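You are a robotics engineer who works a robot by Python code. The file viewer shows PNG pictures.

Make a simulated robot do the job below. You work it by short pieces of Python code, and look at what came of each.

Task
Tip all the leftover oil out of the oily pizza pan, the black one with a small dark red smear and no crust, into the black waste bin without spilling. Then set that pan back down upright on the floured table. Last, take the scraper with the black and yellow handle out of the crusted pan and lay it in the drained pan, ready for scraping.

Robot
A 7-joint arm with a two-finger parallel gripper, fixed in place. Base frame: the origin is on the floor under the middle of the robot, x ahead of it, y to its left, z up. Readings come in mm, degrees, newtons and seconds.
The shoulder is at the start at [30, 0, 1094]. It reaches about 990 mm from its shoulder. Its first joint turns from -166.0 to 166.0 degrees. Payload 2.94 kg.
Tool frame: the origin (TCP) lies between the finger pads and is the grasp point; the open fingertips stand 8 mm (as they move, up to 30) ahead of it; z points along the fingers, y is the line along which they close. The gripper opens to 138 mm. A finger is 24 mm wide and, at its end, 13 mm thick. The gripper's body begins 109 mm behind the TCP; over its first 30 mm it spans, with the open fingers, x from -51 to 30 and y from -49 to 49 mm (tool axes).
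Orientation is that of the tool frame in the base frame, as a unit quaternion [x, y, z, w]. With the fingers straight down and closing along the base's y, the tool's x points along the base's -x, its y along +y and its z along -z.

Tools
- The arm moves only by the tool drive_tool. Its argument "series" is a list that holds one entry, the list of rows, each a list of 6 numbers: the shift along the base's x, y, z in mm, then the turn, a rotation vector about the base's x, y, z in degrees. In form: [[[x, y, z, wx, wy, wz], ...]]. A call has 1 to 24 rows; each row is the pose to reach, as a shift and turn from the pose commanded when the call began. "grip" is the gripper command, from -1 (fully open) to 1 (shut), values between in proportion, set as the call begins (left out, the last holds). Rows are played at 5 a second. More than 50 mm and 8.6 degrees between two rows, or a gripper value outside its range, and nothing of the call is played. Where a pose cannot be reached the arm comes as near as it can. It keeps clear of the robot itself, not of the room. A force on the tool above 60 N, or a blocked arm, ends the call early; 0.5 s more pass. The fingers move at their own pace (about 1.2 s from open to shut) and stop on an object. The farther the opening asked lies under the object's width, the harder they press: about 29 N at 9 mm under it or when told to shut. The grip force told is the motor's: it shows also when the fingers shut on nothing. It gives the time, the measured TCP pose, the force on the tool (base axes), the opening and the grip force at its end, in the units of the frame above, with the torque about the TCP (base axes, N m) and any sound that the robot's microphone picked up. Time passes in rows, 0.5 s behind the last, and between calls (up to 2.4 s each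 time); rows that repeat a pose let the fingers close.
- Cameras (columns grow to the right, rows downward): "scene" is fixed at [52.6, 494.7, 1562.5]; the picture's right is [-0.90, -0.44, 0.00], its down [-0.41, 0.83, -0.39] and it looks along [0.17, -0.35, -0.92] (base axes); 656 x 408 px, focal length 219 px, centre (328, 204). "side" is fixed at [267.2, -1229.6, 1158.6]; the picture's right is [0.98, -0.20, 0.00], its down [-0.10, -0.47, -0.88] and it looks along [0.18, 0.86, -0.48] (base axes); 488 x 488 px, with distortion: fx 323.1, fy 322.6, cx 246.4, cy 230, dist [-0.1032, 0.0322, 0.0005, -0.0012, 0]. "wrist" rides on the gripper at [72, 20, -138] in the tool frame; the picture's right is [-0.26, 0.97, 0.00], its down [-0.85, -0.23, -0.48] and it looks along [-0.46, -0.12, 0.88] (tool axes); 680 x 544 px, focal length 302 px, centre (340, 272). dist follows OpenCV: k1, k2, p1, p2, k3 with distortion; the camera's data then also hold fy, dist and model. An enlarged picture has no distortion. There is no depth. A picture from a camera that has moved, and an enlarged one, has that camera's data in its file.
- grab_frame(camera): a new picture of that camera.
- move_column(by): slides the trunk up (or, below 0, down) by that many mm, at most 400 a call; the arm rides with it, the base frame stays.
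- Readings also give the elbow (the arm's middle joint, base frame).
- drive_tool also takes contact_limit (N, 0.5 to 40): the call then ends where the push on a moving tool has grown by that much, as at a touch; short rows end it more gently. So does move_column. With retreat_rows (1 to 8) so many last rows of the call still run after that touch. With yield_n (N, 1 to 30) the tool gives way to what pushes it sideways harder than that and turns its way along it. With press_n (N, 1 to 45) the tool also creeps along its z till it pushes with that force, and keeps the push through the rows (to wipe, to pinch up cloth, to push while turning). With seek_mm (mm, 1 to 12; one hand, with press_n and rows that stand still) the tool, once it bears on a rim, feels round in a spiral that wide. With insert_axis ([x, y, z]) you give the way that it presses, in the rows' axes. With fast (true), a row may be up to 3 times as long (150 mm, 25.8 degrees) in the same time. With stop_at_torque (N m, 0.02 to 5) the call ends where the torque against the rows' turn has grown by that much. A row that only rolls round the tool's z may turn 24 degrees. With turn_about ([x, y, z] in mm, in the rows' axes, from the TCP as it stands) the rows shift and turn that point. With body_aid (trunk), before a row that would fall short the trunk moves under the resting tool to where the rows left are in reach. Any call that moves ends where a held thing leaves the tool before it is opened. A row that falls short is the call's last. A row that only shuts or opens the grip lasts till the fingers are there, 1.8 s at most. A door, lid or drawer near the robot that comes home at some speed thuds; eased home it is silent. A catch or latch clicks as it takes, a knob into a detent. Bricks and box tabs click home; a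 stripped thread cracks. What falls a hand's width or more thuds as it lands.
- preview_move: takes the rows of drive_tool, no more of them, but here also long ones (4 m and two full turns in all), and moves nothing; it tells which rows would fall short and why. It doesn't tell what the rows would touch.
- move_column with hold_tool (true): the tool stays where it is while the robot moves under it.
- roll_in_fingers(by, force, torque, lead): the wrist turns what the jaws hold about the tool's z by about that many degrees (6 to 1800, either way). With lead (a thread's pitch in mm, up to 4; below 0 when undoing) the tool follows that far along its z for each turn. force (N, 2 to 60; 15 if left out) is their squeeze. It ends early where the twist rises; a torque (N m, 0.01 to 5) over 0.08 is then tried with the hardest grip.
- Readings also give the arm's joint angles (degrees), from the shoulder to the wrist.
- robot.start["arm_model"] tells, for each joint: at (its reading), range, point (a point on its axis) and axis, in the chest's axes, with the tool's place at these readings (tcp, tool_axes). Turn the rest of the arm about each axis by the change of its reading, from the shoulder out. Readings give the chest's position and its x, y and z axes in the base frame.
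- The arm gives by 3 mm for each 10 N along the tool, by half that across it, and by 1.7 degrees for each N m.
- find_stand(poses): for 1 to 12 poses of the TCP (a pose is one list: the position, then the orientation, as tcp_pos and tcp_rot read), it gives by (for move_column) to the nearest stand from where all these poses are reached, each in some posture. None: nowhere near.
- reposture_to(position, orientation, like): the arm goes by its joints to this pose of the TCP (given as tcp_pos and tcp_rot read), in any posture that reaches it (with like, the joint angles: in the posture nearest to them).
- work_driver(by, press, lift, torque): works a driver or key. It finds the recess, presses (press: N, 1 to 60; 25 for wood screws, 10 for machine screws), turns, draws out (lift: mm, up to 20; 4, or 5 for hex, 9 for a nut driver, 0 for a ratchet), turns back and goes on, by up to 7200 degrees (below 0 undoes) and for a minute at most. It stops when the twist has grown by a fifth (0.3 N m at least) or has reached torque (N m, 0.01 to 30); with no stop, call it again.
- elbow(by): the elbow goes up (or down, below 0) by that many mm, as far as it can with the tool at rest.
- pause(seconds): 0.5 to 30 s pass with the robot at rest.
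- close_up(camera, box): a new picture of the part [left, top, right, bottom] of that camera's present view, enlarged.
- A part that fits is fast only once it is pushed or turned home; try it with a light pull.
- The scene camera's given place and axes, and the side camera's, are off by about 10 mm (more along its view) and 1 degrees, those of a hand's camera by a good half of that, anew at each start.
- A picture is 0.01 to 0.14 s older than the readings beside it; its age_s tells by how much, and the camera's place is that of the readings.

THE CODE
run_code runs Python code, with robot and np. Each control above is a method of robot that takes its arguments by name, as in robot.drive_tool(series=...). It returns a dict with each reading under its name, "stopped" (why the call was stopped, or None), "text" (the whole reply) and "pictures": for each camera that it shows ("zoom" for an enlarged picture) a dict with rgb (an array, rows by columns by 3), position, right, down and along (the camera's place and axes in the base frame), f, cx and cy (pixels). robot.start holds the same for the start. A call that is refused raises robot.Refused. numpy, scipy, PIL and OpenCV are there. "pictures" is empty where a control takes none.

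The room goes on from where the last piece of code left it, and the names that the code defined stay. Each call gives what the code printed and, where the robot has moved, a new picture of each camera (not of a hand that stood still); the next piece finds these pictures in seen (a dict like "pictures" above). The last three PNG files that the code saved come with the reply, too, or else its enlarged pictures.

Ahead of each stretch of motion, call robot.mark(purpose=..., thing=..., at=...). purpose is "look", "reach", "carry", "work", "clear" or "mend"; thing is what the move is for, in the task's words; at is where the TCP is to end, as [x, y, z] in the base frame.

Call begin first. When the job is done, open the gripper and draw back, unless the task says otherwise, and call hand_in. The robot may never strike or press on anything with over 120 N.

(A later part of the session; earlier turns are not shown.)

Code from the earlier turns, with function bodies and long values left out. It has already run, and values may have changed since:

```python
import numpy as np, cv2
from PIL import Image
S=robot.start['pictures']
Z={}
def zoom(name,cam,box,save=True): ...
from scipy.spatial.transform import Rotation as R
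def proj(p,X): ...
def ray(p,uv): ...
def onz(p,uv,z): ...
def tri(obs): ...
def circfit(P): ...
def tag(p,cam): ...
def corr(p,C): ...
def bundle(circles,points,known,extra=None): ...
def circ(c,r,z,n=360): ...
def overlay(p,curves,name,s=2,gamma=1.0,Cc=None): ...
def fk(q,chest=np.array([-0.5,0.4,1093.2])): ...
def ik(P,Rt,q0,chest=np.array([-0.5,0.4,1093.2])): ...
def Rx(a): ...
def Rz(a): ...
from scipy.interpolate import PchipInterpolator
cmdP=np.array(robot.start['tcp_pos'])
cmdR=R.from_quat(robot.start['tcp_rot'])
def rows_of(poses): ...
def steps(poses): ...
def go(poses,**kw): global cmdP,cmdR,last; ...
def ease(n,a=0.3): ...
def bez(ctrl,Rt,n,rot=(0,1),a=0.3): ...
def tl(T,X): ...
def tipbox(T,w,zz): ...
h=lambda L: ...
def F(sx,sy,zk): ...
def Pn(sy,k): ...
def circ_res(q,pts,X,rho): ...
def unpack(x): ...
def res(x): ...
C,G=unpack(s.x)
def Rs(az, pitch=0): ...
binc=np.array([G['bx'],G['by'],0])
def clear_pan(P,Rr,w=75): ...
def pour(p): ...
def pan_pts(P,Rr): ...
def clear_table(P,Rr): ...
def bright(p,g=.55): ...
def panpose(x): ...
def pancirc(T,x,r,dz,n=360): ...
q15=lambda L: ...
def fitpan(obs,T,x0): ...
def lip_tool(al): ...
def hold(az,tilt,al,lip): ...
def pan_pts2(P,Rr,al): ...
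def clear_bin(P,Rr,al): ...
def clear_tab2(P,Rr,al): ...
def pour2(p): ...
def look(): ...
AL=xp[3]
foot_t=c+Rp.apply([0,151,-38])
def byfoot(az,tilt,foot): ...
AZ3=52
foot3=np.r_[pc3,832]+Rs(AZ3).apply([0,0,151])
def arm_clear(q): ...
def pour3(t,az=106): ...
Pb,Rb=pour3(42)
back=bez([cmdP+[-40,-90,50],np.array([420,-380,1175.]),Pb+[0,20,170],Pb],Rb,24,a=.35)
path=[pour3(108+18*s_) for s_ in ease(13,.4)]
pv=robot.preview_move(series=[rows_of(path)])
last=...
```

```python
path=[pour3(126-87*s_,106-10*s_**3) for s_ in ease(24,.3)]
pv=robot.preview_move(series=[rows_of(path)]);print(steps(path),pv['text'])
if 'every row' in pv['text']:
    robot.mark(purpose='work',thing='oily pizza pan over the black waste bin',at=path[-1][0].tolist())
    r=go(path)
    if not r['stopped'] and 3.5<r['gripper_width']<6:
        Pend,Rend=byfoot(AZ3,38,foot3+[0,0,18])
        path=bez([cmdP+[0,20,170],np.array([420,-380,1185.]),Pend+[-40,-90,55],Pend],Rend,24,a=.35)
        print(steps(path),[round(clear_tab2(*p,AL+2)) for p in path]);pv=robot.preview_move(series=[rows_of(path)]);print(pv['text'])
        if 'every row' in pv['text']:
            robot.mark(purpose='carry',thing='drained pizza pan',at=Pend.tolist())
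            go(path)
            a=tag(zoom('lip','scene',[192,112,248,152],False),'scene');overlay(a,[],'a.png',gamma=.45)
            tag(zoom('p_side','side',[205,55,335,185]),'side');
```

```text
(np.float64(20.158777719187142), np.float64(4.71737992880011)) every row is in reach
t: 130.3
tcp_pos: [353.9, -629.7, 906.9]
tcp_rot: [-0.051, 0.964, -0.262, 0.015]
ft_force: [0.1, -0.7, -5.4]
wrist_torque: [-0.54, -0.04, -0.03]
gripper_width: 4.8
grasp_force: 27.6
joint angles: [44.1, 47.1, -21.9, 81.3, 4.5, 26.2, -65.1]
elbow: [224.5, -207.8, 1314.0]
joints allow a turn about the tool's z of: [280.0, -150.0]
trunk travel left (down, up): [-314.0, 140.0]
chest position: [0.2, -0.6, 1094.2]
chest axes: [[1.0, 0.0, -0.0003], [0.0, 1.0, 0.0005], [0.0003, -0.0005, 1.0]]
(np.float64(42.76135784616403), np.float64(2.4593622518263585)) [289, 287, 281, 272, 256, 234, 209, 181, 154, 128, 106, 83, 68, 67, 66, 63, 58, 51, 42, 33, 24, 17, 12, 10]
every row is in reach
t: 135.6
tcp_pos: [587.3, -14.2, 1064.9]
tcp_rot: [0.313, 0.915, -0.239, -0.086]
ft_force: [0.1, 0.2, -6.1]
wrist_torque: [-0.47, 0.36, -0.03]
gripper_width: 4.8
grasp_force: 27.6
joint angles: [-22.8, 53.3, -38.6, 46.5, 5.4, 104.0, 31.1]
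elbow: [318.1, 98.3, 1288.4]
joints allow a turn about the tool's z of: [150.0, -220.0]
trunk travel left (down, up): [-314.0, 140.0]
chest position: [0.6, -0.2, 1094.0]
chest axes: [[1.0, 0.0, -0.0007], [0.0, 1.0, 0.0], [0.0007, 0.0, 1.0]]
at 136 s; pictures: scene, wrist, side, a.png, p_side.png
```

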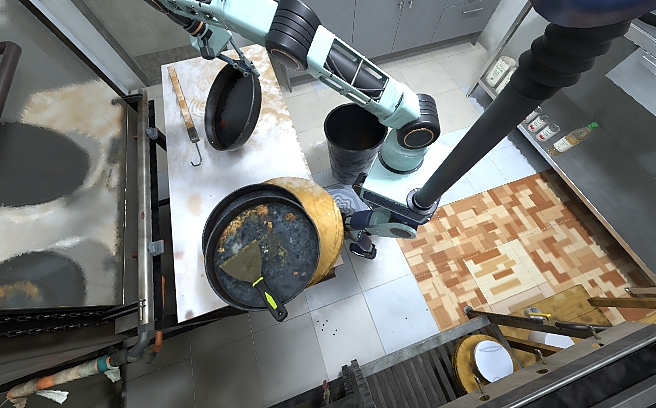

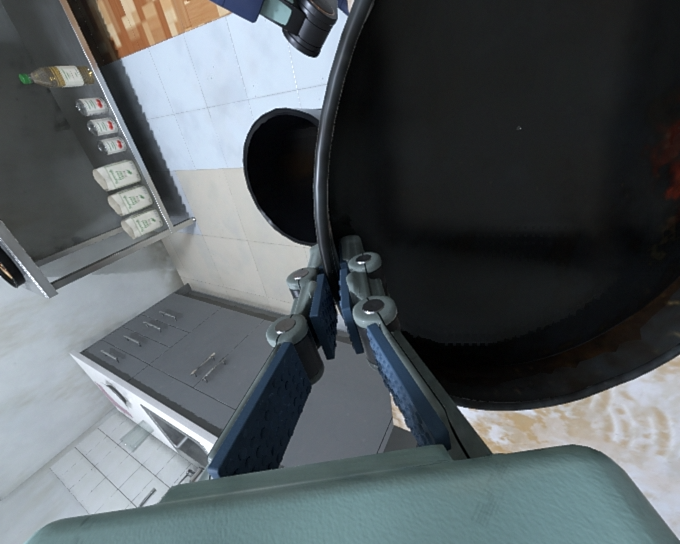

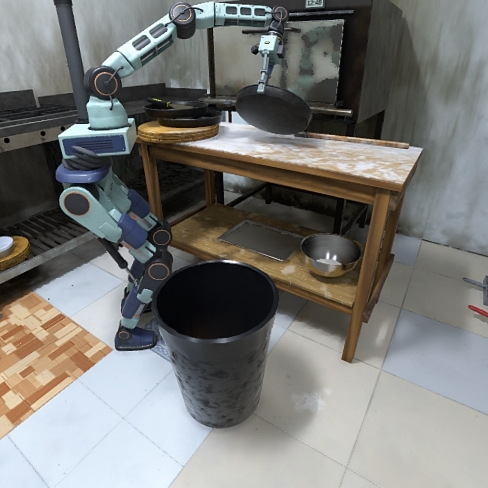

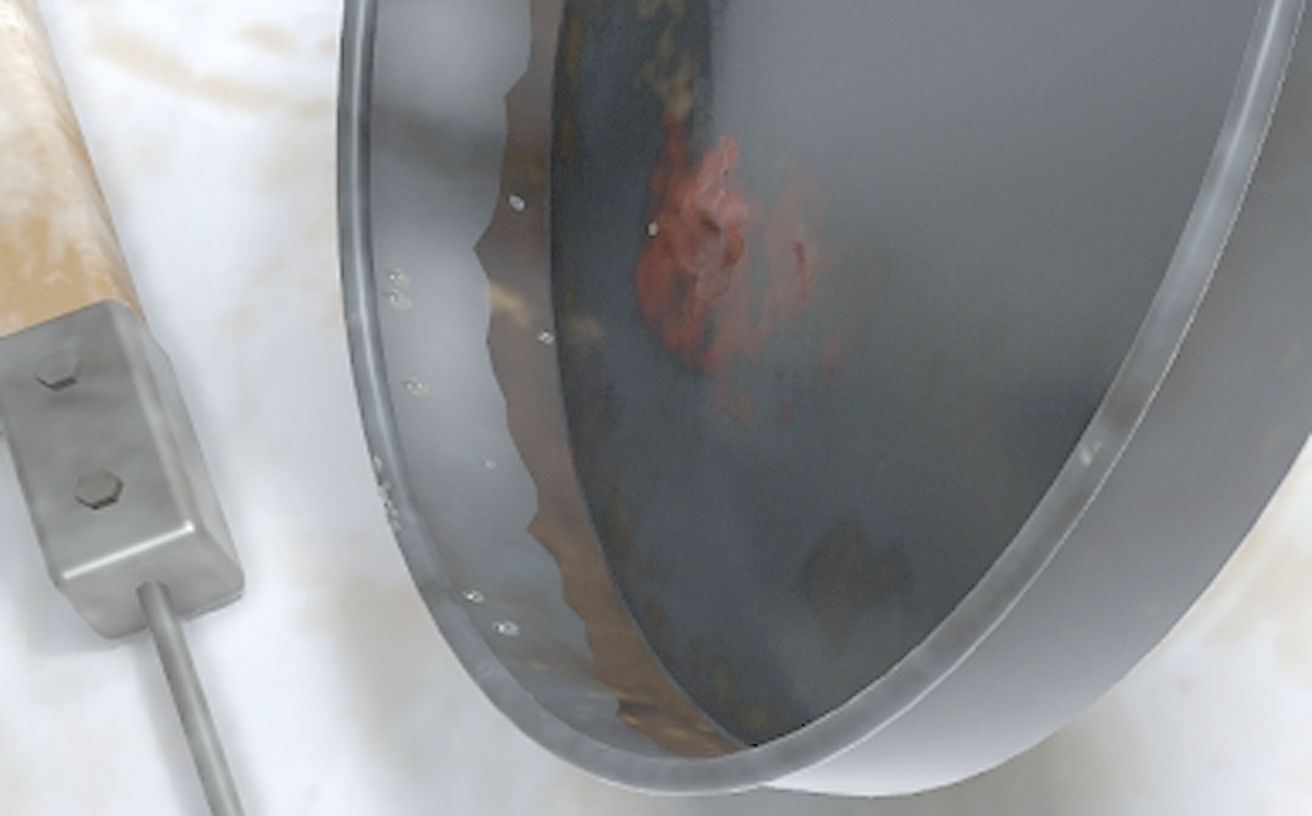

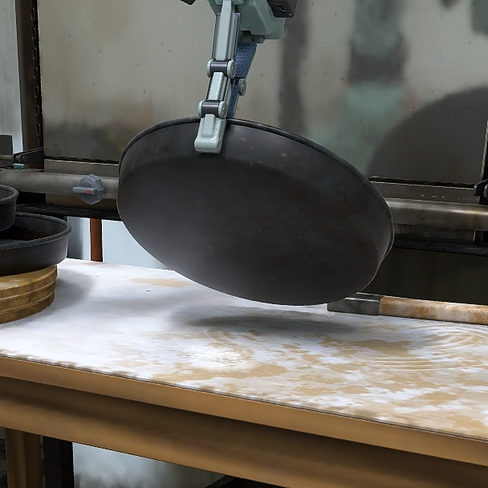

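```python
Pflat,Rflat=byfoot(AZ3,0,foot3)
robot.mark(purpose='carry',thing='drained pizza pan',at=Pflat.tolist())
r=go([(cmdP+[0,0,-4.*i],cmdR) for i in range(1,9)],contact_limit=2.2)
fo=tl((np.array(last['tcp_pos']),R.from_quat(last['tcp_rot'])),foot_t);print('foot',fo,r['stopped'])
if r['stopped'] and 818<fo[2]<842:
    path=[byfoot(AZ3,38-36*s_,[fo[0],fo[1],fo[2]+(831-fo[2])*s_]) for s_ in ease(16,.35)]
    print(steps(path),path[-1][0]);go(path)
    tag(zoom('p_side','side',[215,100,315,180]),'side');
```

```text
t: 137.4
tcp_pos: [586.0, -12.6, 1044.0]
tcp_rot: [0.315, 0.914, -0.241, -0.083]
ft_force: [0.2, 0.6, -6.7]
wrist_torque: [-0.55, 0.37, -0.01]
gripper_width: 4.8
grasp_force: 27.8
joint angles: [-24.0, 53.4, -38.6, 50.0, 5.4, 100.6, 32.1]
elbow: [317.0, 104.7, 1285.8]
joints allow a turn about the tool's z of: [160.0, -220.0]
trunk travel left (down, up): [-314.0, 140.0]
chest position: [0.5, -0.2, 1094.0]
chest axes: [[1.0, 0.0, -0.0007], [0.0, 1.0, -0.0001], [0.0007, 0.0001, 1.0]]
stopped in row 7: the force on the tool changed by as much as was asked; the commanded pose now lies on the row's line, as far along as the tool got
foot [720.2 156.2 827.7] stopped in row 7: the force on the tool changed by as much as was asked; the commanded pose now lies on the row's line, as far along as the tool got
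(np.float64(15.850455335738856), np.float64(3.017567660690428)) [533.1 -80.5 878. ]
t: 141.0
tcp_pos: [533.3, -80.1, 879.1]
tcp_rot: [0.325, 0.944, 0.052, 0.018]
ft_force: [0.4, 0.5, -5.8]
wrist_torque: [-0.71, 0.58, 0.02]
gripper_width: 4.8
grasp_force: 28.0
joint angles: [-7.5, 35.9, -25.7, 102.3, 29.3, 45.7, 3.6]
elbow: [266.7, 15.7, 1366.6]
joints allow a turn about the tool's z of: [190.0, -240.0]
trunk travel left (down, up): [-314.0, 140.0]
chest position: [0.5, -0.1, 1094.0]
chest axes: [[1.0, 0.0, -0.0006], [0.0, 1.0, -0.0001], [0.0006, 0.0001, 1.0]]
at 141 s; pictures: scene, wrist, side, p_side.png
```

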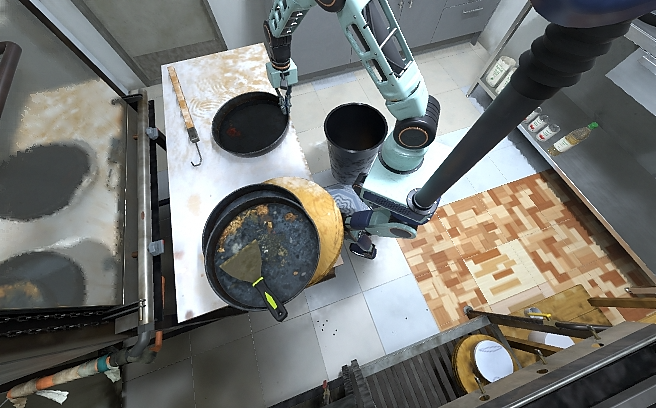

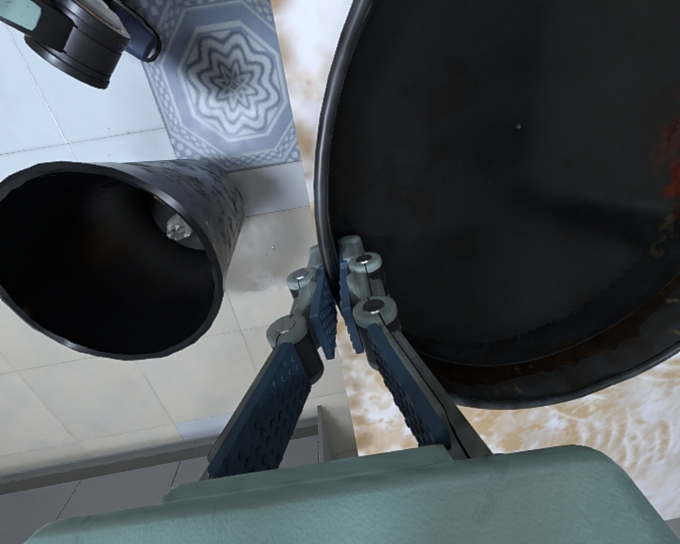

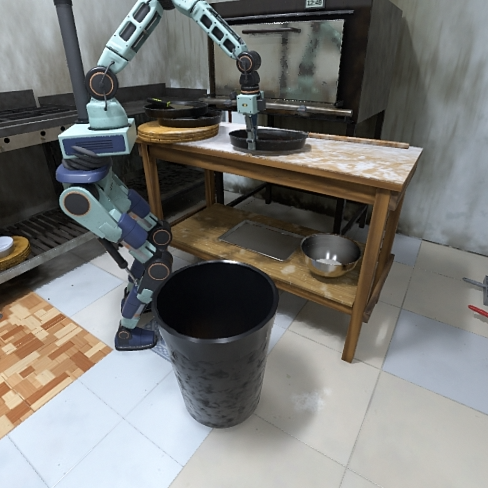

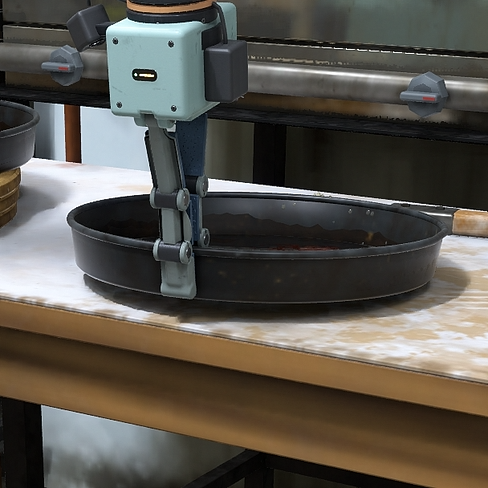

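```python
robot.mark(purpose='carry',thing='drained pizza pan',at=(cmdP+[0,0,-15]).tolist())
r=go([(cmdP+[0,0,-2.5*i],Rs(AZ3,90+2-AL-1.5*min(i/5,1))) for i in range(1,10)],contact_limit=5.5)
tag(zoom('p_side','side',[215,100,315,180]),'side');tag(zoom('scr_scene2','scene',[235,255,305,328]),'scene');tag(zoom('scr_side2','side',[140,85,200,125]),'side');
```

```text
t: 143.4
tcp_pos: [534.4, -81.6, 861.1]
tcp_rot: [0.323, 0.943, 0.075, 0.026]
ft_force: [-0.9, -0.6, -3.8]
wrist_torque: [-0.39, 0.17, 0.03]
gripper_width: 4.4
grasp_force: 26.9
joint angles: [-4.0, 37.0, -22.7, 103.6, 33.0, 42.8, -1.0]
elbow: [271.4, 4.1, 1361.4]
joints allow a turn about the tool's z of: [190.0, -240.0]
trunk travel left (down, up): [-314.0, 140.0]
chest position: [0.3, -0.2, 1094.0]
chest axes: [[1.0, 0.0, -0.0004], [0.0, 1.0, 0.0], [0.0004, 0.0, 1.0]]
stopped in row 9: the force on the tool changed by as much as was asked; the commanded pose now lies on the row's line, as far along as the tool got
at 143 s; pictures: scene, wrist, side, p_side.png, scr_scene2.png, scr_side2.png
```

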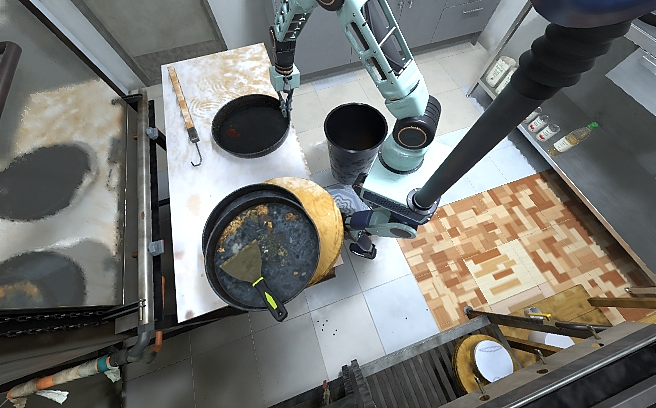

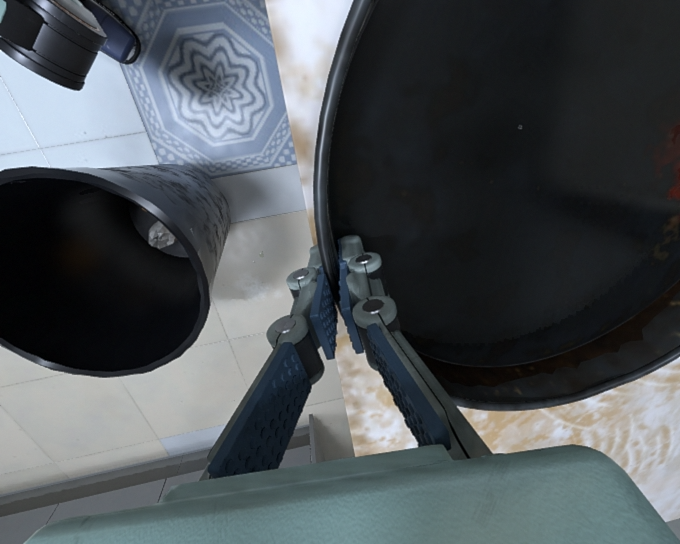

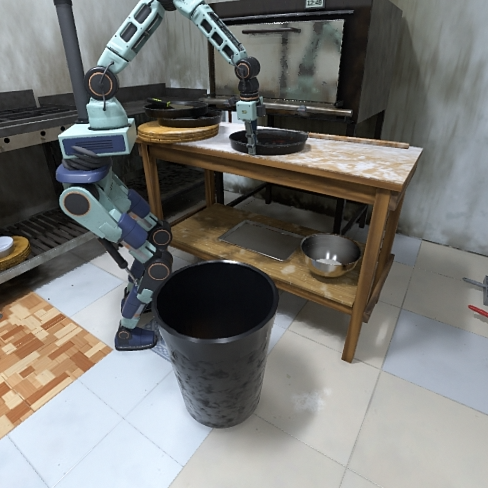

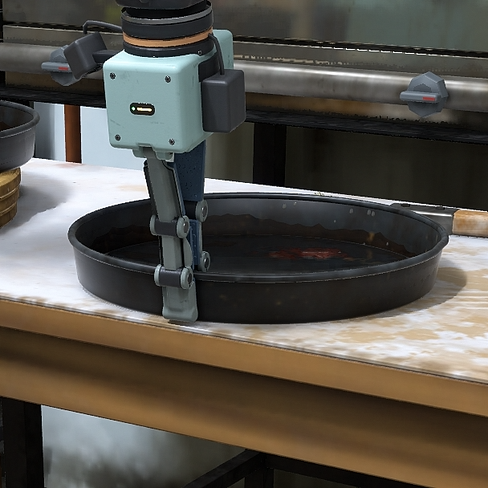

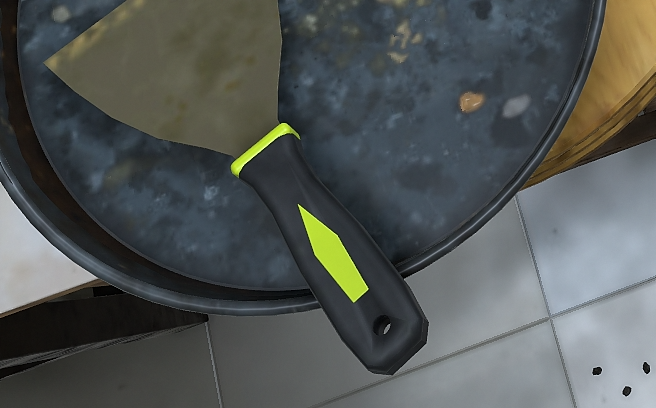

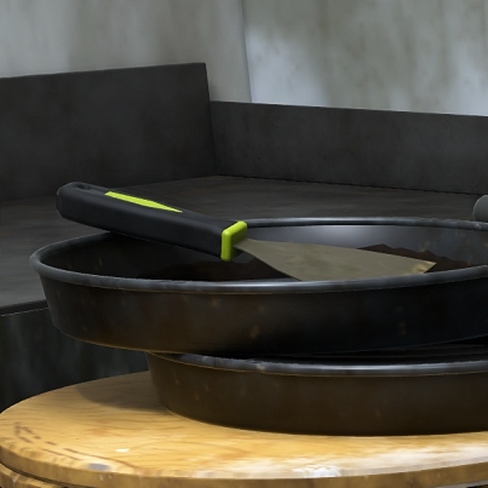

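```python
sc=corr(Z['scr_scene2'],C);sd=corr(Z['scr_side2'],C);sc1=corr(Z['scr_scene'],C)
K={}
for k,a,b in [('ytip',(298,204),(183,212)),('yend',(361,296),(107,193)),('b2',(43,67),(437,263)),('collar',(260,148),(234,225)),('hole',(382,324),(86,187))]:
    K[k],e=tri([(sc,a),(sd,b)]);print(k,K[k],np.round(e,1))
top=[(160,235),(172,170),(215,112),(270,82),(320,76),(375,92),(420,135),(436,195),(425,255),(390,305),(290,350),(235,344),(185,302)]
for z in (950,958,966): print(z,circfit([onz(corr(Z['stack_scene'],C),u,z) for u in top]))
print('b1',onz(sc1,(331,44),K['b2'][2]),'end',onz(sc,(410,363),978))
for a,b in [((271,211),(327,184)),((297,264),(368,235)),((320,303),(400,272))]:
    A,B=onz(sc,a,967),onz(sc,b,967);print(A,B,np.linalg.norm(A-B))
print('pole',[tri([(corr(S['scene'],C),a),(corr(S['side'],C),b)]) for a,b in [((421,201),(83,120)),((520,95),(63,0))]])
```

```text
ytip [207.9 549.1 971.7] [0.2 0.2]
yend [161.6 567.  982.4] [0.2 0.2]
b2 [365.3 554.9 935.2] [0.5 0.5]
collar [238.6 537.4 964.3] [0.1 0.1]
hole [148.2 571.8 985.7] [0.5 0.5]
950 (array([278.4, 458.7]), np.float64(157.72692513886122), np.float64(1.1523135396912527))
958 (array([275.4, 459.1]), np.float64(155.6308554981972), np.float64(1.1370001781650172))
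966 (array([272.5, 459.5]), np.float64(153.53478585753473), np.float64(1.1216868166387863))
b1 [317.  444.3 935.2] end [131.  580.3 978. ]
[218.6 557.4 967. ] [202.1 536.9 967. ] 26.355454799839563
[196.6 570.6 967. ] [174.6 546.9 967. ] 32.32964216385485
[179.2 579.3 967. ] [154.2 553.5 967. ] 35.905187401494196
pole [(array([-78.6, 135.2, 958.9]), [np.float64(8.116573997800717), np.float64(8.116573997800696)]), (array([ -69.1,  161.1, 1353.2]), [np.float64(13.39741002712706), np.float64(13.397410027126963)])]
at 143 s; pictures: none, as the robot has not moved
```

```python
u=Rz(-20.8).apply([1,0,0]);v=Rz(-20.8).apply([0,1,0])
Rk=R.from_rotvec(v*np.radians(6))*Rs(69.2,90);print(Rk.apply([0,0,1]),u)
neck=np.array([217,545.6,959.5]);kP=neck-Rk.apply([0,0,18]);kH=kP-Rk.apply([0,0,55])
up=cmdP-cmdR.apply([0,0,200])
path=[(cmdP,cmdR)]*3
robot.mark(purpose='clear',thing='drained pizza pan',at=(cmdP-cmdR.apply([0,0,60])).tolist())
r=go(path+[(cmdP-cmdR.apply([0,0,d]),cmdR) for d in (6,22,44,60)],grip=0.25)
path=bez([cmdP+[-10,0,150],kH+[60,-130,75],kH],Rk,23,a=.3);print(steps(path),np.array([p[0] for p in path[::2]]))
pv=robot.preview_move(series=[rows_of(path)]);print(pv['text'])
if not r['stopped'] and abs(r['ft_force'][2])<2 and 'every row' in pv['text']:
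    robot.mark(purpose='reach',thing='scraper with the black and yellow handle',at=kH.tolist())
    go(path)
```

```text
[-0.1  0.  -1. ] [ 0.9 -0.4  0. ]
t: 145.9
tcp_pos: [530.2, -86.0, 920.7]
tcp_rot: [0.323, 0.944, 0.069, 0.023]
ft_force: [-0.5, -0.5, -0.1]
wrist_torque: [-0.01, 0.01, -0.01]
gripper_width: 52.0
grasp_force: 0.0
joint angles: [-6.1, 31.1, -26.0, 102.3, 27.9, 49.6, 3.2]
elbow: [243.3, 8.4, 1385.9]
joints allow a turn about the tool's z of: [190.0, -240.0]
trunk travel left (down, up): [-314.0, 140.0]
chest position: [0.1, -0.2, 1094.0]
chest axes: [[1.0, 0.0, -0.0001], [0.0, 1.0, 0.0], [0.0001, 0.0, 1.0]]
(np.float64(42.132244880998606), np.float64(1.145047576825451)) [[ 528.1  -88.9  925.2]
 [ 520.5  -77.1  958.7]
 [ 496.7  -31.6  999.4]
 [ 463.1   36.5 1029.6]
 [ 427.5  110.3 1049.2]
 [ 391.6  185.5 1061.5]
 [ 355.7  261.4 1068.2]
 [ 319.8  337.6 1069.6]
 [ 284.3  413.6 1065.2]
 [ 252.6  481.5 1054.3]
 [ 231.3  527.4 1039.8]
 [ 224.1  542.9 1032.1]]
every row is in reach
t: 151.1
tcp_pos: [225.9, 544.5, 1031.0]
tcp_rot: [0.18, 0.982, 0.0, -0.051]
ft_force: [0.3, 0.7, 0.8]
wrist_torque: [0.0, -0.04, 0.02]
gripper_width: 52.0
grasp_force: 0.0
joint angles: [-68.3, 35.7, -1.2, 70.5, 6.8, 75.1, 86.3]
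elbow: [120.2, 218.6, 1362.1]
joints allow a turn about the tool's z of: [100.0, -290.0]
trunk travel left (down, up): [-314.0, 140.0]
chest position: [0.0, -0.2, 1094.1]
chest axes: [[1.0, 0.0, 0.0], [0.0, 1.0, 0.0], [0.0, 0.0, 1.0]]
at 151 s; pictures: scene, wrist, side
```

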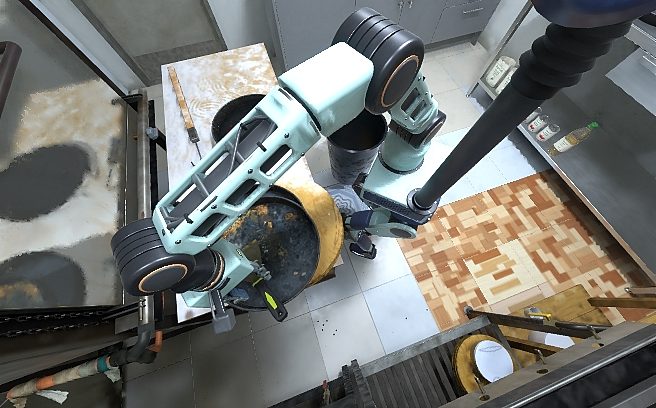

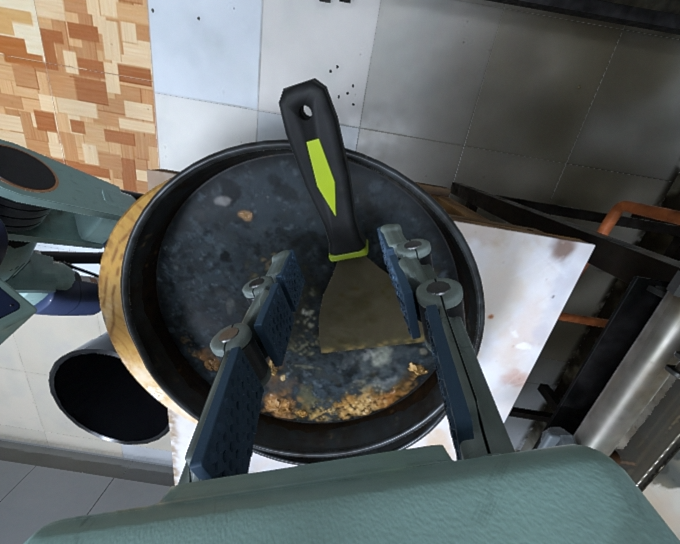

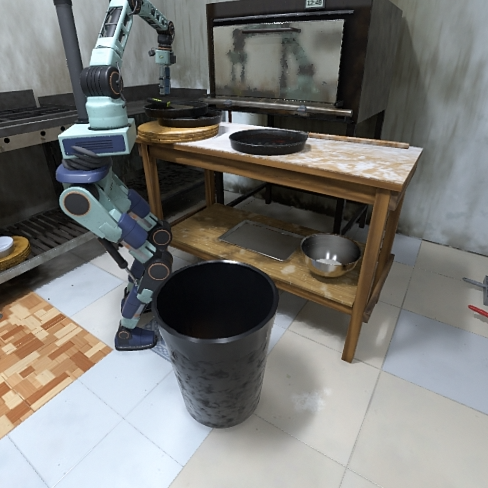

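```python
W9=tag(seen['wrist'],'wrist');T9=(np.array(last['tcp_pos']),R.from_quat(last['tcp_rot']))
w=corr(W9,C)
for k,a,b,c_ in [('ytip',(298,204),(183,212),(335,216)),('yend',(361,296),(107,193),(312.5,140.5)),('b2',(43,67),(437,263),(425,341)),('collar',(260,148),(234,225),(349,256)),('hole',(382,324),(86,187),(305,110))]:
    print(k,K[k],tri([(sd,b),(w,c_)]),tri([(sd,b),(W9,c_)])[0],tri([(sc,a),(w,c_)])[0])
print('b1',tri([(sc1,(331,44)),(w,(321,353))]))
rimw=[(121,275),(135,215),(180,167),(250,142),(380,160),(440,205),(475,260),(485,310),(130,335),(160,390)]
for z in (945,950,955,960): print(z,circfit([onz(w,q_,z) for q_ in rimw]))
tag(zoom('k_side','side',[132,55,214,137],False),'side');tag(zoom('k_wrist','wrist',[230,150,470,342],False),'wrist')
cur=[tipbox(T9,55,26.5),tl(T9,[[0,0,z] for z in range(20,86,5)]),np.array([K[k] for k in K])]
overlay(Z['k_side'],cur,'a.png',gamma=.6);overlay(Z['k_wrist'],cur,'b.png',gamma=.6)
```

```text
ytip [207.9 549.1 971.7] (array([206.6, 551.8, 971.3]), [np.float64(1.0176705613493817), np.float64(1.0176705613493722)]) [208.3 548.4 971.8] [207.6 550.3 967.4]
yend [161.6 567.  982.4] (array([160.1, 570.2, 982.2]), [np.float64(1.0913149374250835), np.float64(1.0913149374250832)]) [162.5 565.9 982.4] [160.4 568.6 982.6]
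b2 [365.3 554.9 935.2] (array([362.3, 543.4, 934.8]), [np.float64(3.515707841869986), np.float64(3.5157078418698973)]) [362.7 540.9 935.5] [350.7 549.6 952.6]
collar [238.6 537.4 964.3] (array([238. , 540.8, 963.8]), [np.float64(0.5882060975515322), np.float64(0.588206097551453)]) [239.4 537.9 964.5] [241.  538.4 953.6]
hole [148.2 571.8 985.7] (array([146.2, 577.1, 985.6]), [np.float64(2.1247451785305), np.float64(2.1247451785304707)]) [148.7 572.5 985.7] [146.  574.3 986.6]
b1 (array([322.6, 443. , 919.1]), [np.float64(1.187706245497497), np.float64(1.187706245497398)])
945 (array([277.8, 453.5]), np.float64(167.2629583856932), np.float64(1.3185529891735506))
950 (array([275.7, 456.4]), np.float64(163.72672872804964), np.float64(1.2906764872242413))
955 (array([273.6, 459.3]), np.float64(160.1904990704048), np.float64(1.26279998527493))
960 (array([271.5, 462.1]), np.float64(156.65426941276186), np.float64(1.2349234833255953))
at 151 s; pictures: a.png, b.png
```

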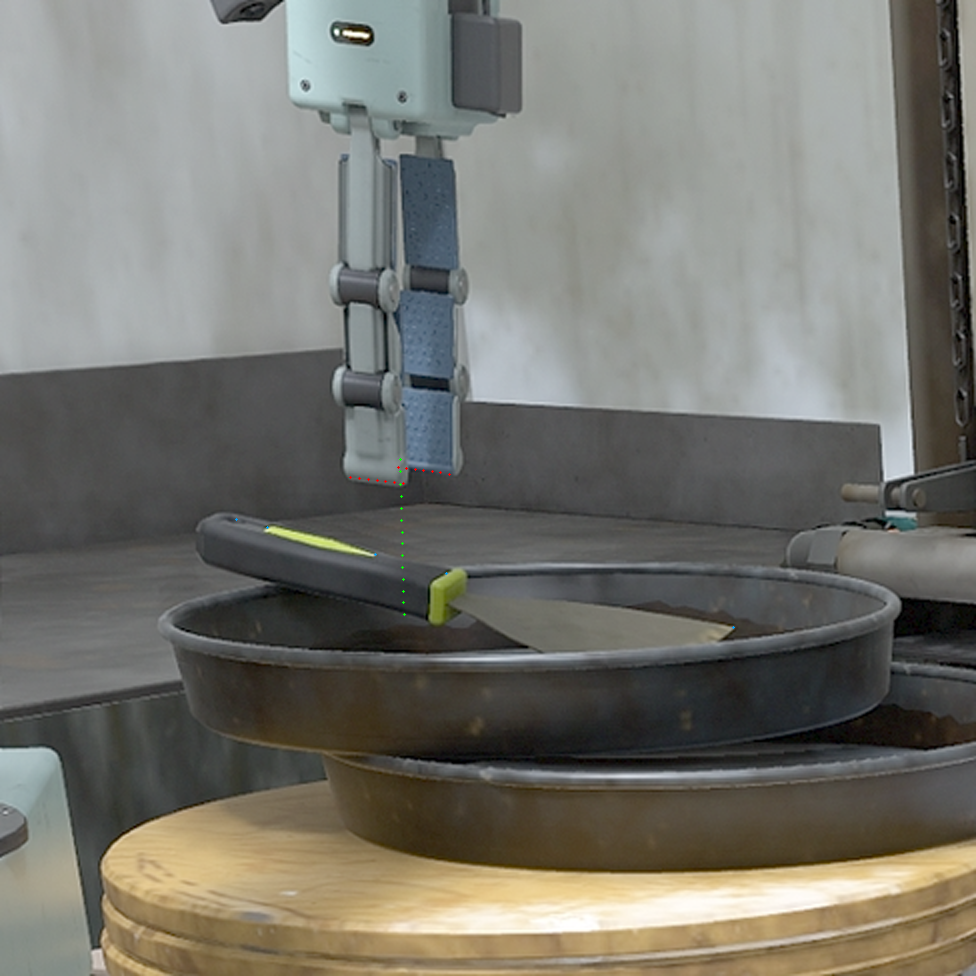

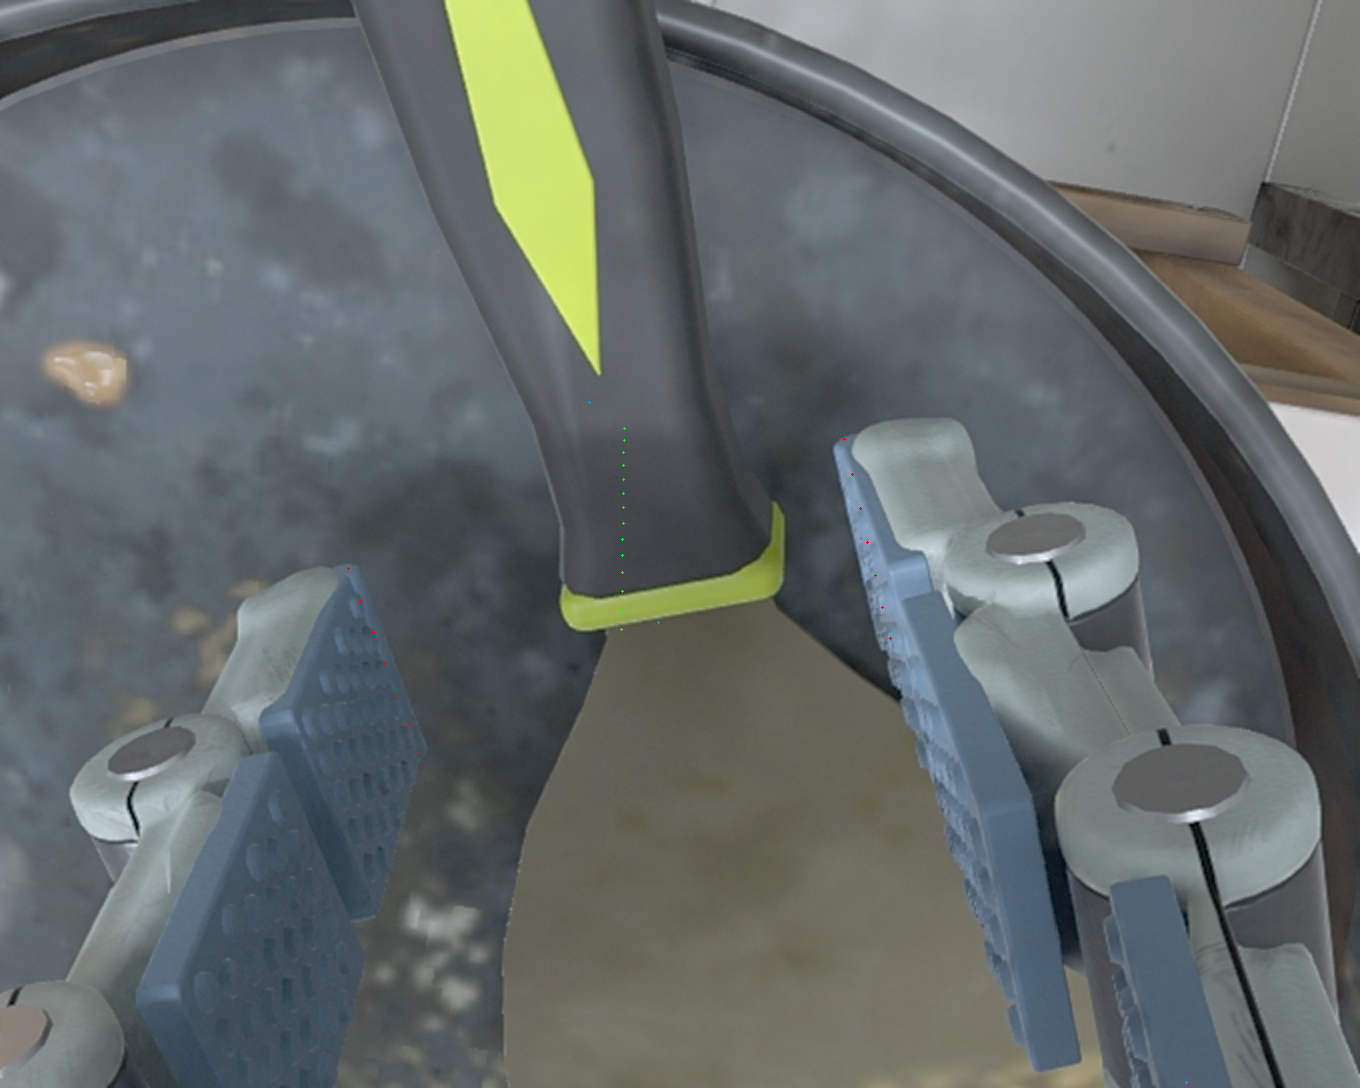

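```python
kP2=kP+[-2,2,0]
robot.mark(purpose='reach',thing='scraper with the black and yellow handle',at=kP2.tolist())
r=go(bez([kP2],Rk,7))
if not r['stopped'] and np.linalg.norm(r['ft_force'])<3:
    r=go([(cmdP,cmdR)]*3,grip=1);T10=(np.array(last['tcp_pos']),R.from_quat(last['tcp_rot']))
    if 18<r['gripper_width']<36:
        robot.mark(purpose='carry',thing='scraper with the black and yellow handle',at=(kP2+[0,0,70]).tolist())
        go(bez([kP2+[0,0,70]],Rk,7))
tag(zoom('k_side','side',[132,55,214,137],False),'side');overlay(Z['k_side'],[],'a.png',gamma=.6)
```

```text
t: 152.8
tcp_pos: [217.7, 548.8, 977.2]
tcp_rot: [0.18, 0.982, 0.0, -0.051]
ft_force: [-0.2, 0.5, 0.1]
wrist_torque: [-0.01, 0.0, 0.02]
gripper_width: 52.0
grasp_force: 0.0
joint angles: [-68.9, 38.2, -0.8, 75.4, 6.9, 67.7, 86.4]
elbow: [119.9, 233.8, 1356.4]
joints allow a turn about the tool's z of: [100.0, -290.0]
trunk travel left (down, up): [-314.0, 140.0]
chest position: [0.0, -0.2, 1094.1]
chest axes: [[1.0, 0.0, 0.0], [0.0, 1.0, 0.0], [0.0, 0.0, 1.0]]
t: 154.0
tcp_pos: [217.7, 548.7, 977.2]
tcp_rot: [0.18, 0.982, 0.001, -0.052]
ft_force: [0.3, -0.5, -1.0]
mean force: [0.19, -0.38, 0.14]
wrist_torque: [-0.01, 0.0, 0.05]
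gripper_width: 30.8
grasp_force: 29.2
joint angles: [-68.9, 38.2, -0.8, 75.4, 7.0, 67.6, 86.3]
elbow: [119.9, 233.8, 1356.4]
joints allow a turn about the tool's z of: [100.0, -290.0]
trunk travel left (down, up): [-314.0, 140.0]
chest position: [0.0, -0.2, 1094.1]
chest axes: [[1.0, 0.0, 0.0], [0.0, 1.0, 0.0001], [0.0, -0.0001, 1.0]]
t: 155.9
tcp_pos: [217.1, 549.3, 1047.7]
tcp_rot: [0.18, 0.982, 0.001, -0.051]
ft_force: [-0.2, -1.1, -2.3]
wrist_torque: [-0.02, -0.03, 0.03]
gripper_width: 30.8
grasp_force: 28.9
joint angles: [-68.9, 35.3, -0.8, 68.5, 6.5, 77.4, 87.5]
elbow: [115.9, 219.3, 1369.7]
joints allow a turn about the tool's z of: [100.0, -290.0]
trunk travel left (down, up): [-314.0, 140.0]
chest position: [0.0, -0.1, 1094.1]
chest axes: [[1.0, 0.0, 0.0], [0.0, 1.0, -0.0001], [0.0, 0.0001, 1.0]]
at 156 s; pictures: scene, wrist, side, a.png
```

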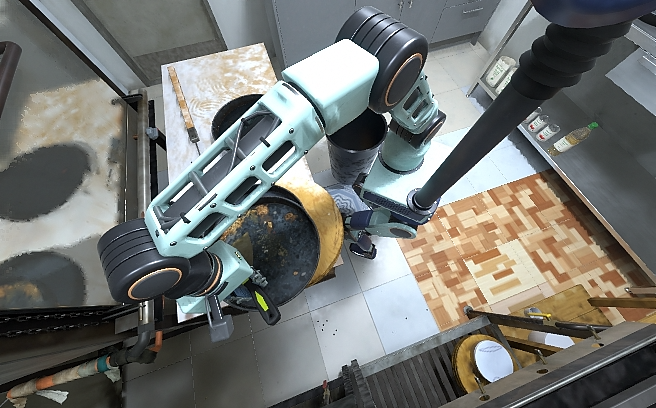

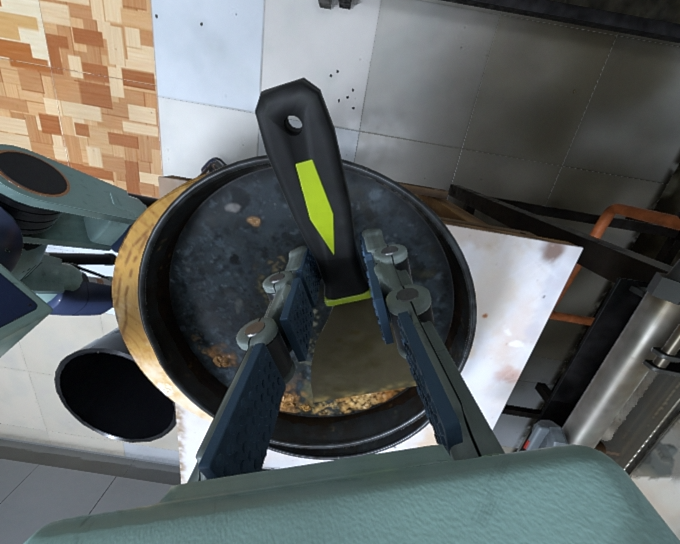

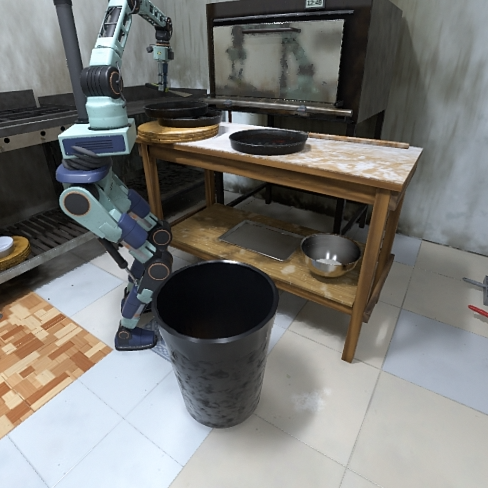

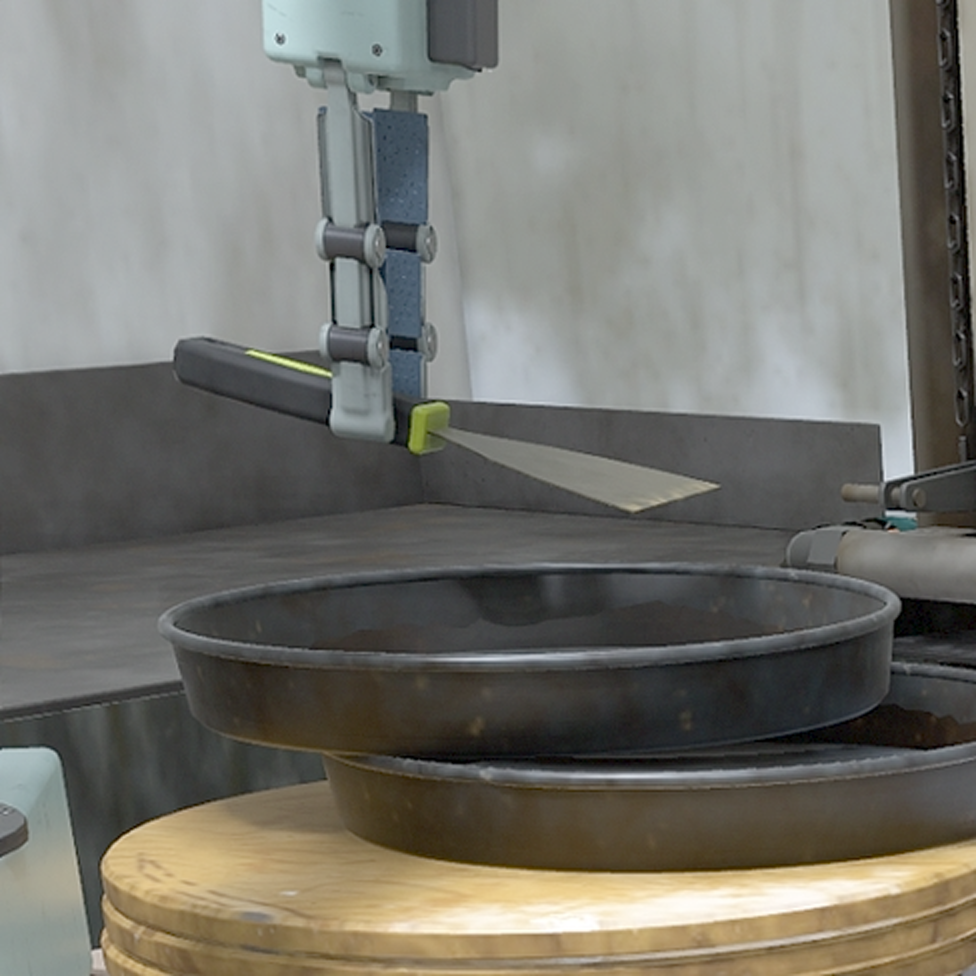

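```python
W10=tag(seen['wrist'],'wrist');T10=(np.array(last['tcp_pos']),R.from_quat(last['tcp_rot']))
ks=corr(Z['k_side'],C);w=corr(W10,C);ST={}
for k,a,b in [('b1',(317,256),(311,403)),('collar',(215.5,202),(348,300)),('yend',(125.5,175.5),(303.5,161.5)),('end',(93,170),(283,86))]:
    X,e=tri([(ks,a),(w,b)]);ST[k]=T10[1].inv().apply(X-T10[0]);print(k,X,ST[k],np.round(e,1))
pc4=np.array([628.9,39.4]);Rl=R.from_rotvec(v*np.radians(-6))*Rs(69.2,90)
lP=np.r_[pc4,864]-31*u;lH=lP+[0,0,55]
path=bez([cmdP+[130,-170,25],lH+[-40,55,140],lH],Rl,21,a=.3);print(steps(path),np.array([p[0] for p in path[::2]]))
pv=robot.preview_move(series=[rows_of(path+[(lP,Rl)])]);print(pv['text'])
if 'every row' in pv['text']:
    robot.mark(purpose='carry',thing='scraper with the black and yellow handle',at=lP.tolist())
    go(path)
    tag(zoom('l_side','side',[222,90,312,170]),'side');tag(zoom('l_scene','scene',[195,75,305,165]),'scene');
```

```text
b1 [319.6 439.  996.2] [-139.5  -66.    38.7] [1.6 1.6]
collar [ 238.8  538.7 1033.4] [-25.4  -2.   11.9] [1.3 1.3]
yend [ 162.4  570.3 1054.8] [59.   0.2 -1.1] [2. 2.]
end [ 135.2  582.1 1059.2] [88.9  1.5 -2.6] [1.3 1.3]
(np.float64(40.64572022567585), np.float64(0.7307535700257936)) [[ 219.8  542.9 1048. ]
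 [ 243.2  512.5 1051.8]
 [ 284.4  459.  1056.1]
 [ 333.6  395.4 1057.5]
 [ 383.3  331.2 1054.8]
 [ 433.   267.3 1047.1]
 [ 482.   204.1 1033.1]
 [ 529.7  142.6 1009.8]
 [ 570.7   89.3  974.3]
 [ 594.    58.5  936. ]
 [ 599.9   50.4  919. ]]
every row is in reach
t: 160.3
tcp_pos: [599.9, 51.3, 916.9]
tcp_rot: [0.183, 0.982, -0.019, 0.05]
ft_force: [1.2, 0.9, -2.1]
wrist_torque: [0.02, -0.03, -0.01]
gripper_width: 30.8
grasp_force: 29.0
joint angles: [-17.8, 37.7, -15.7, 88.4, 7.7, 50.2, 22.1]
elbow: [266.3, 66.4, 1357.8]
joints allow a turn about the tool's z of: [180.0, -240.0]
trunk travel left (down, up): [-314.0, 140.0]
chest position: [0.2, -0.2, 1094.3]
chest axes: [[1.0, 0.0, -0.0002], [0.0, 1.0, 0.0], [0.0002, 0.0, 1.0]]
at 160 s; pictures: scene, wrist, side, l_side.png, l_scene.png
```

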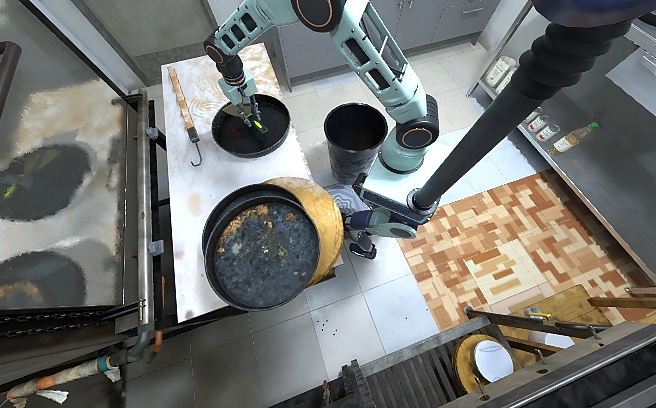

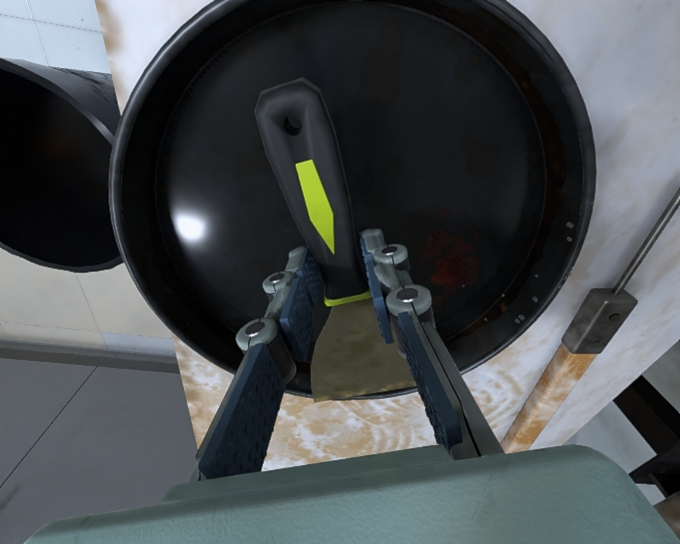

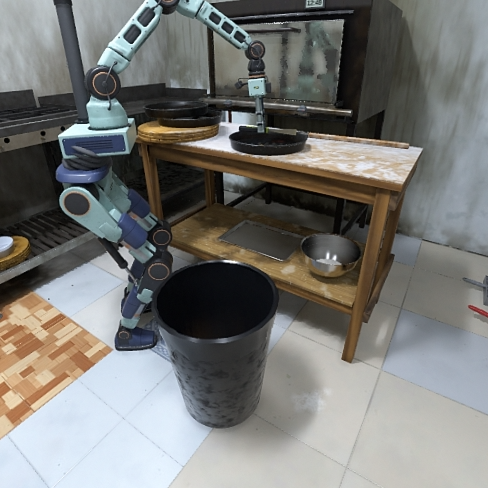

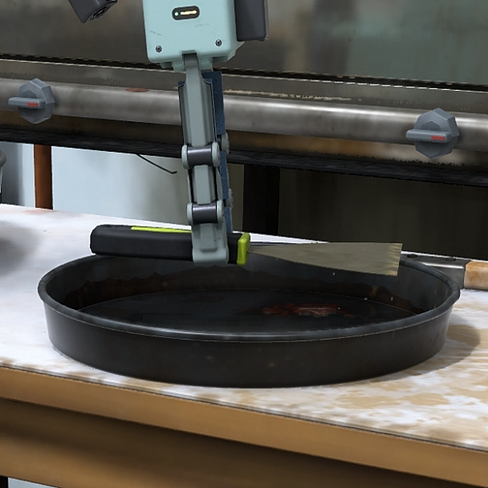

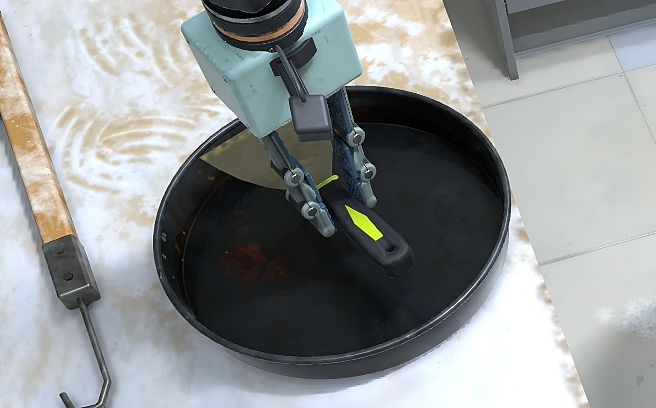

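```python
W11=tag(seen['wrist'],'wrist');w=corr(W11,C)
cc,rr,e=circfit([onz(w,q_,871) for q_ in [(108,180),(120,105),(160,42),(212,0),(540,0),(575,65),(596,160),(585,255),(540,325),(480,368),(125,262),(170,330),(210,362)]]);print(cc,rr,e)
X=tl((lP,Rl),[ST['b1'],ST['b1']*[1,-1,1],ST['end']+[5,0,20]]);rad=np.linalg.norm(X[:,:2]-cc,axis=1);print(X,rad)
if rad.max()<142:
    robot.mark(purpose='carry',thing='scraper with the black and yellow handle',at=lP.tolist())
    go([(np.r_[lP[:2]-4*u[:2]*min(i/4,1),lH[2]-5*i],Rl) for i in range(1,14)],contact_limit=3)
    tag(zoom('l_side','side',[222,90,312,170]),'side');
```

```text
[628.   44.7] 161.6107307429321 1.8222447081690882
[[710.  -62.  840.1]
 [756.9  61.4 840.1]
 [514.9  84.3 836.9]] [134.6 130.  119.8]
t: 163.3
tcp_pos: [596.0, 53.8, 864.8]
tcp_rot: [0.183, 0.982, -0.019, 0.05]
ft_force: [-0.5, 1.0, -0.9]
wrist_torque: [-0.01, 0.03, 0.01]
gripper_width: 30.8
grasp_force: 28.7
joint angles: [-17.4, 41.7, -14.6, 90.9, 8.6, 43.7, 21.9]
elbow: [285.4, 73.8, 1338.3]
joints allow a turn about the tool's z of: [180.0, -240.0]
trunk travel left (down, up): [-314.0, 140.0]
chest position: [0.1, -0.2, 1094.3]
chest axes: [[1.0, 0.0, -0.0002], [0.0, 1.0, 0.0], [0.0002, 0.0, 1.0]]
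stopped in row 12: the force on the tool changed by as much as was asked; the commanded pose now lies on the row's line, as far along as the tool got
at 163 s; pictures: scene, wrist, side, l_side.png
```

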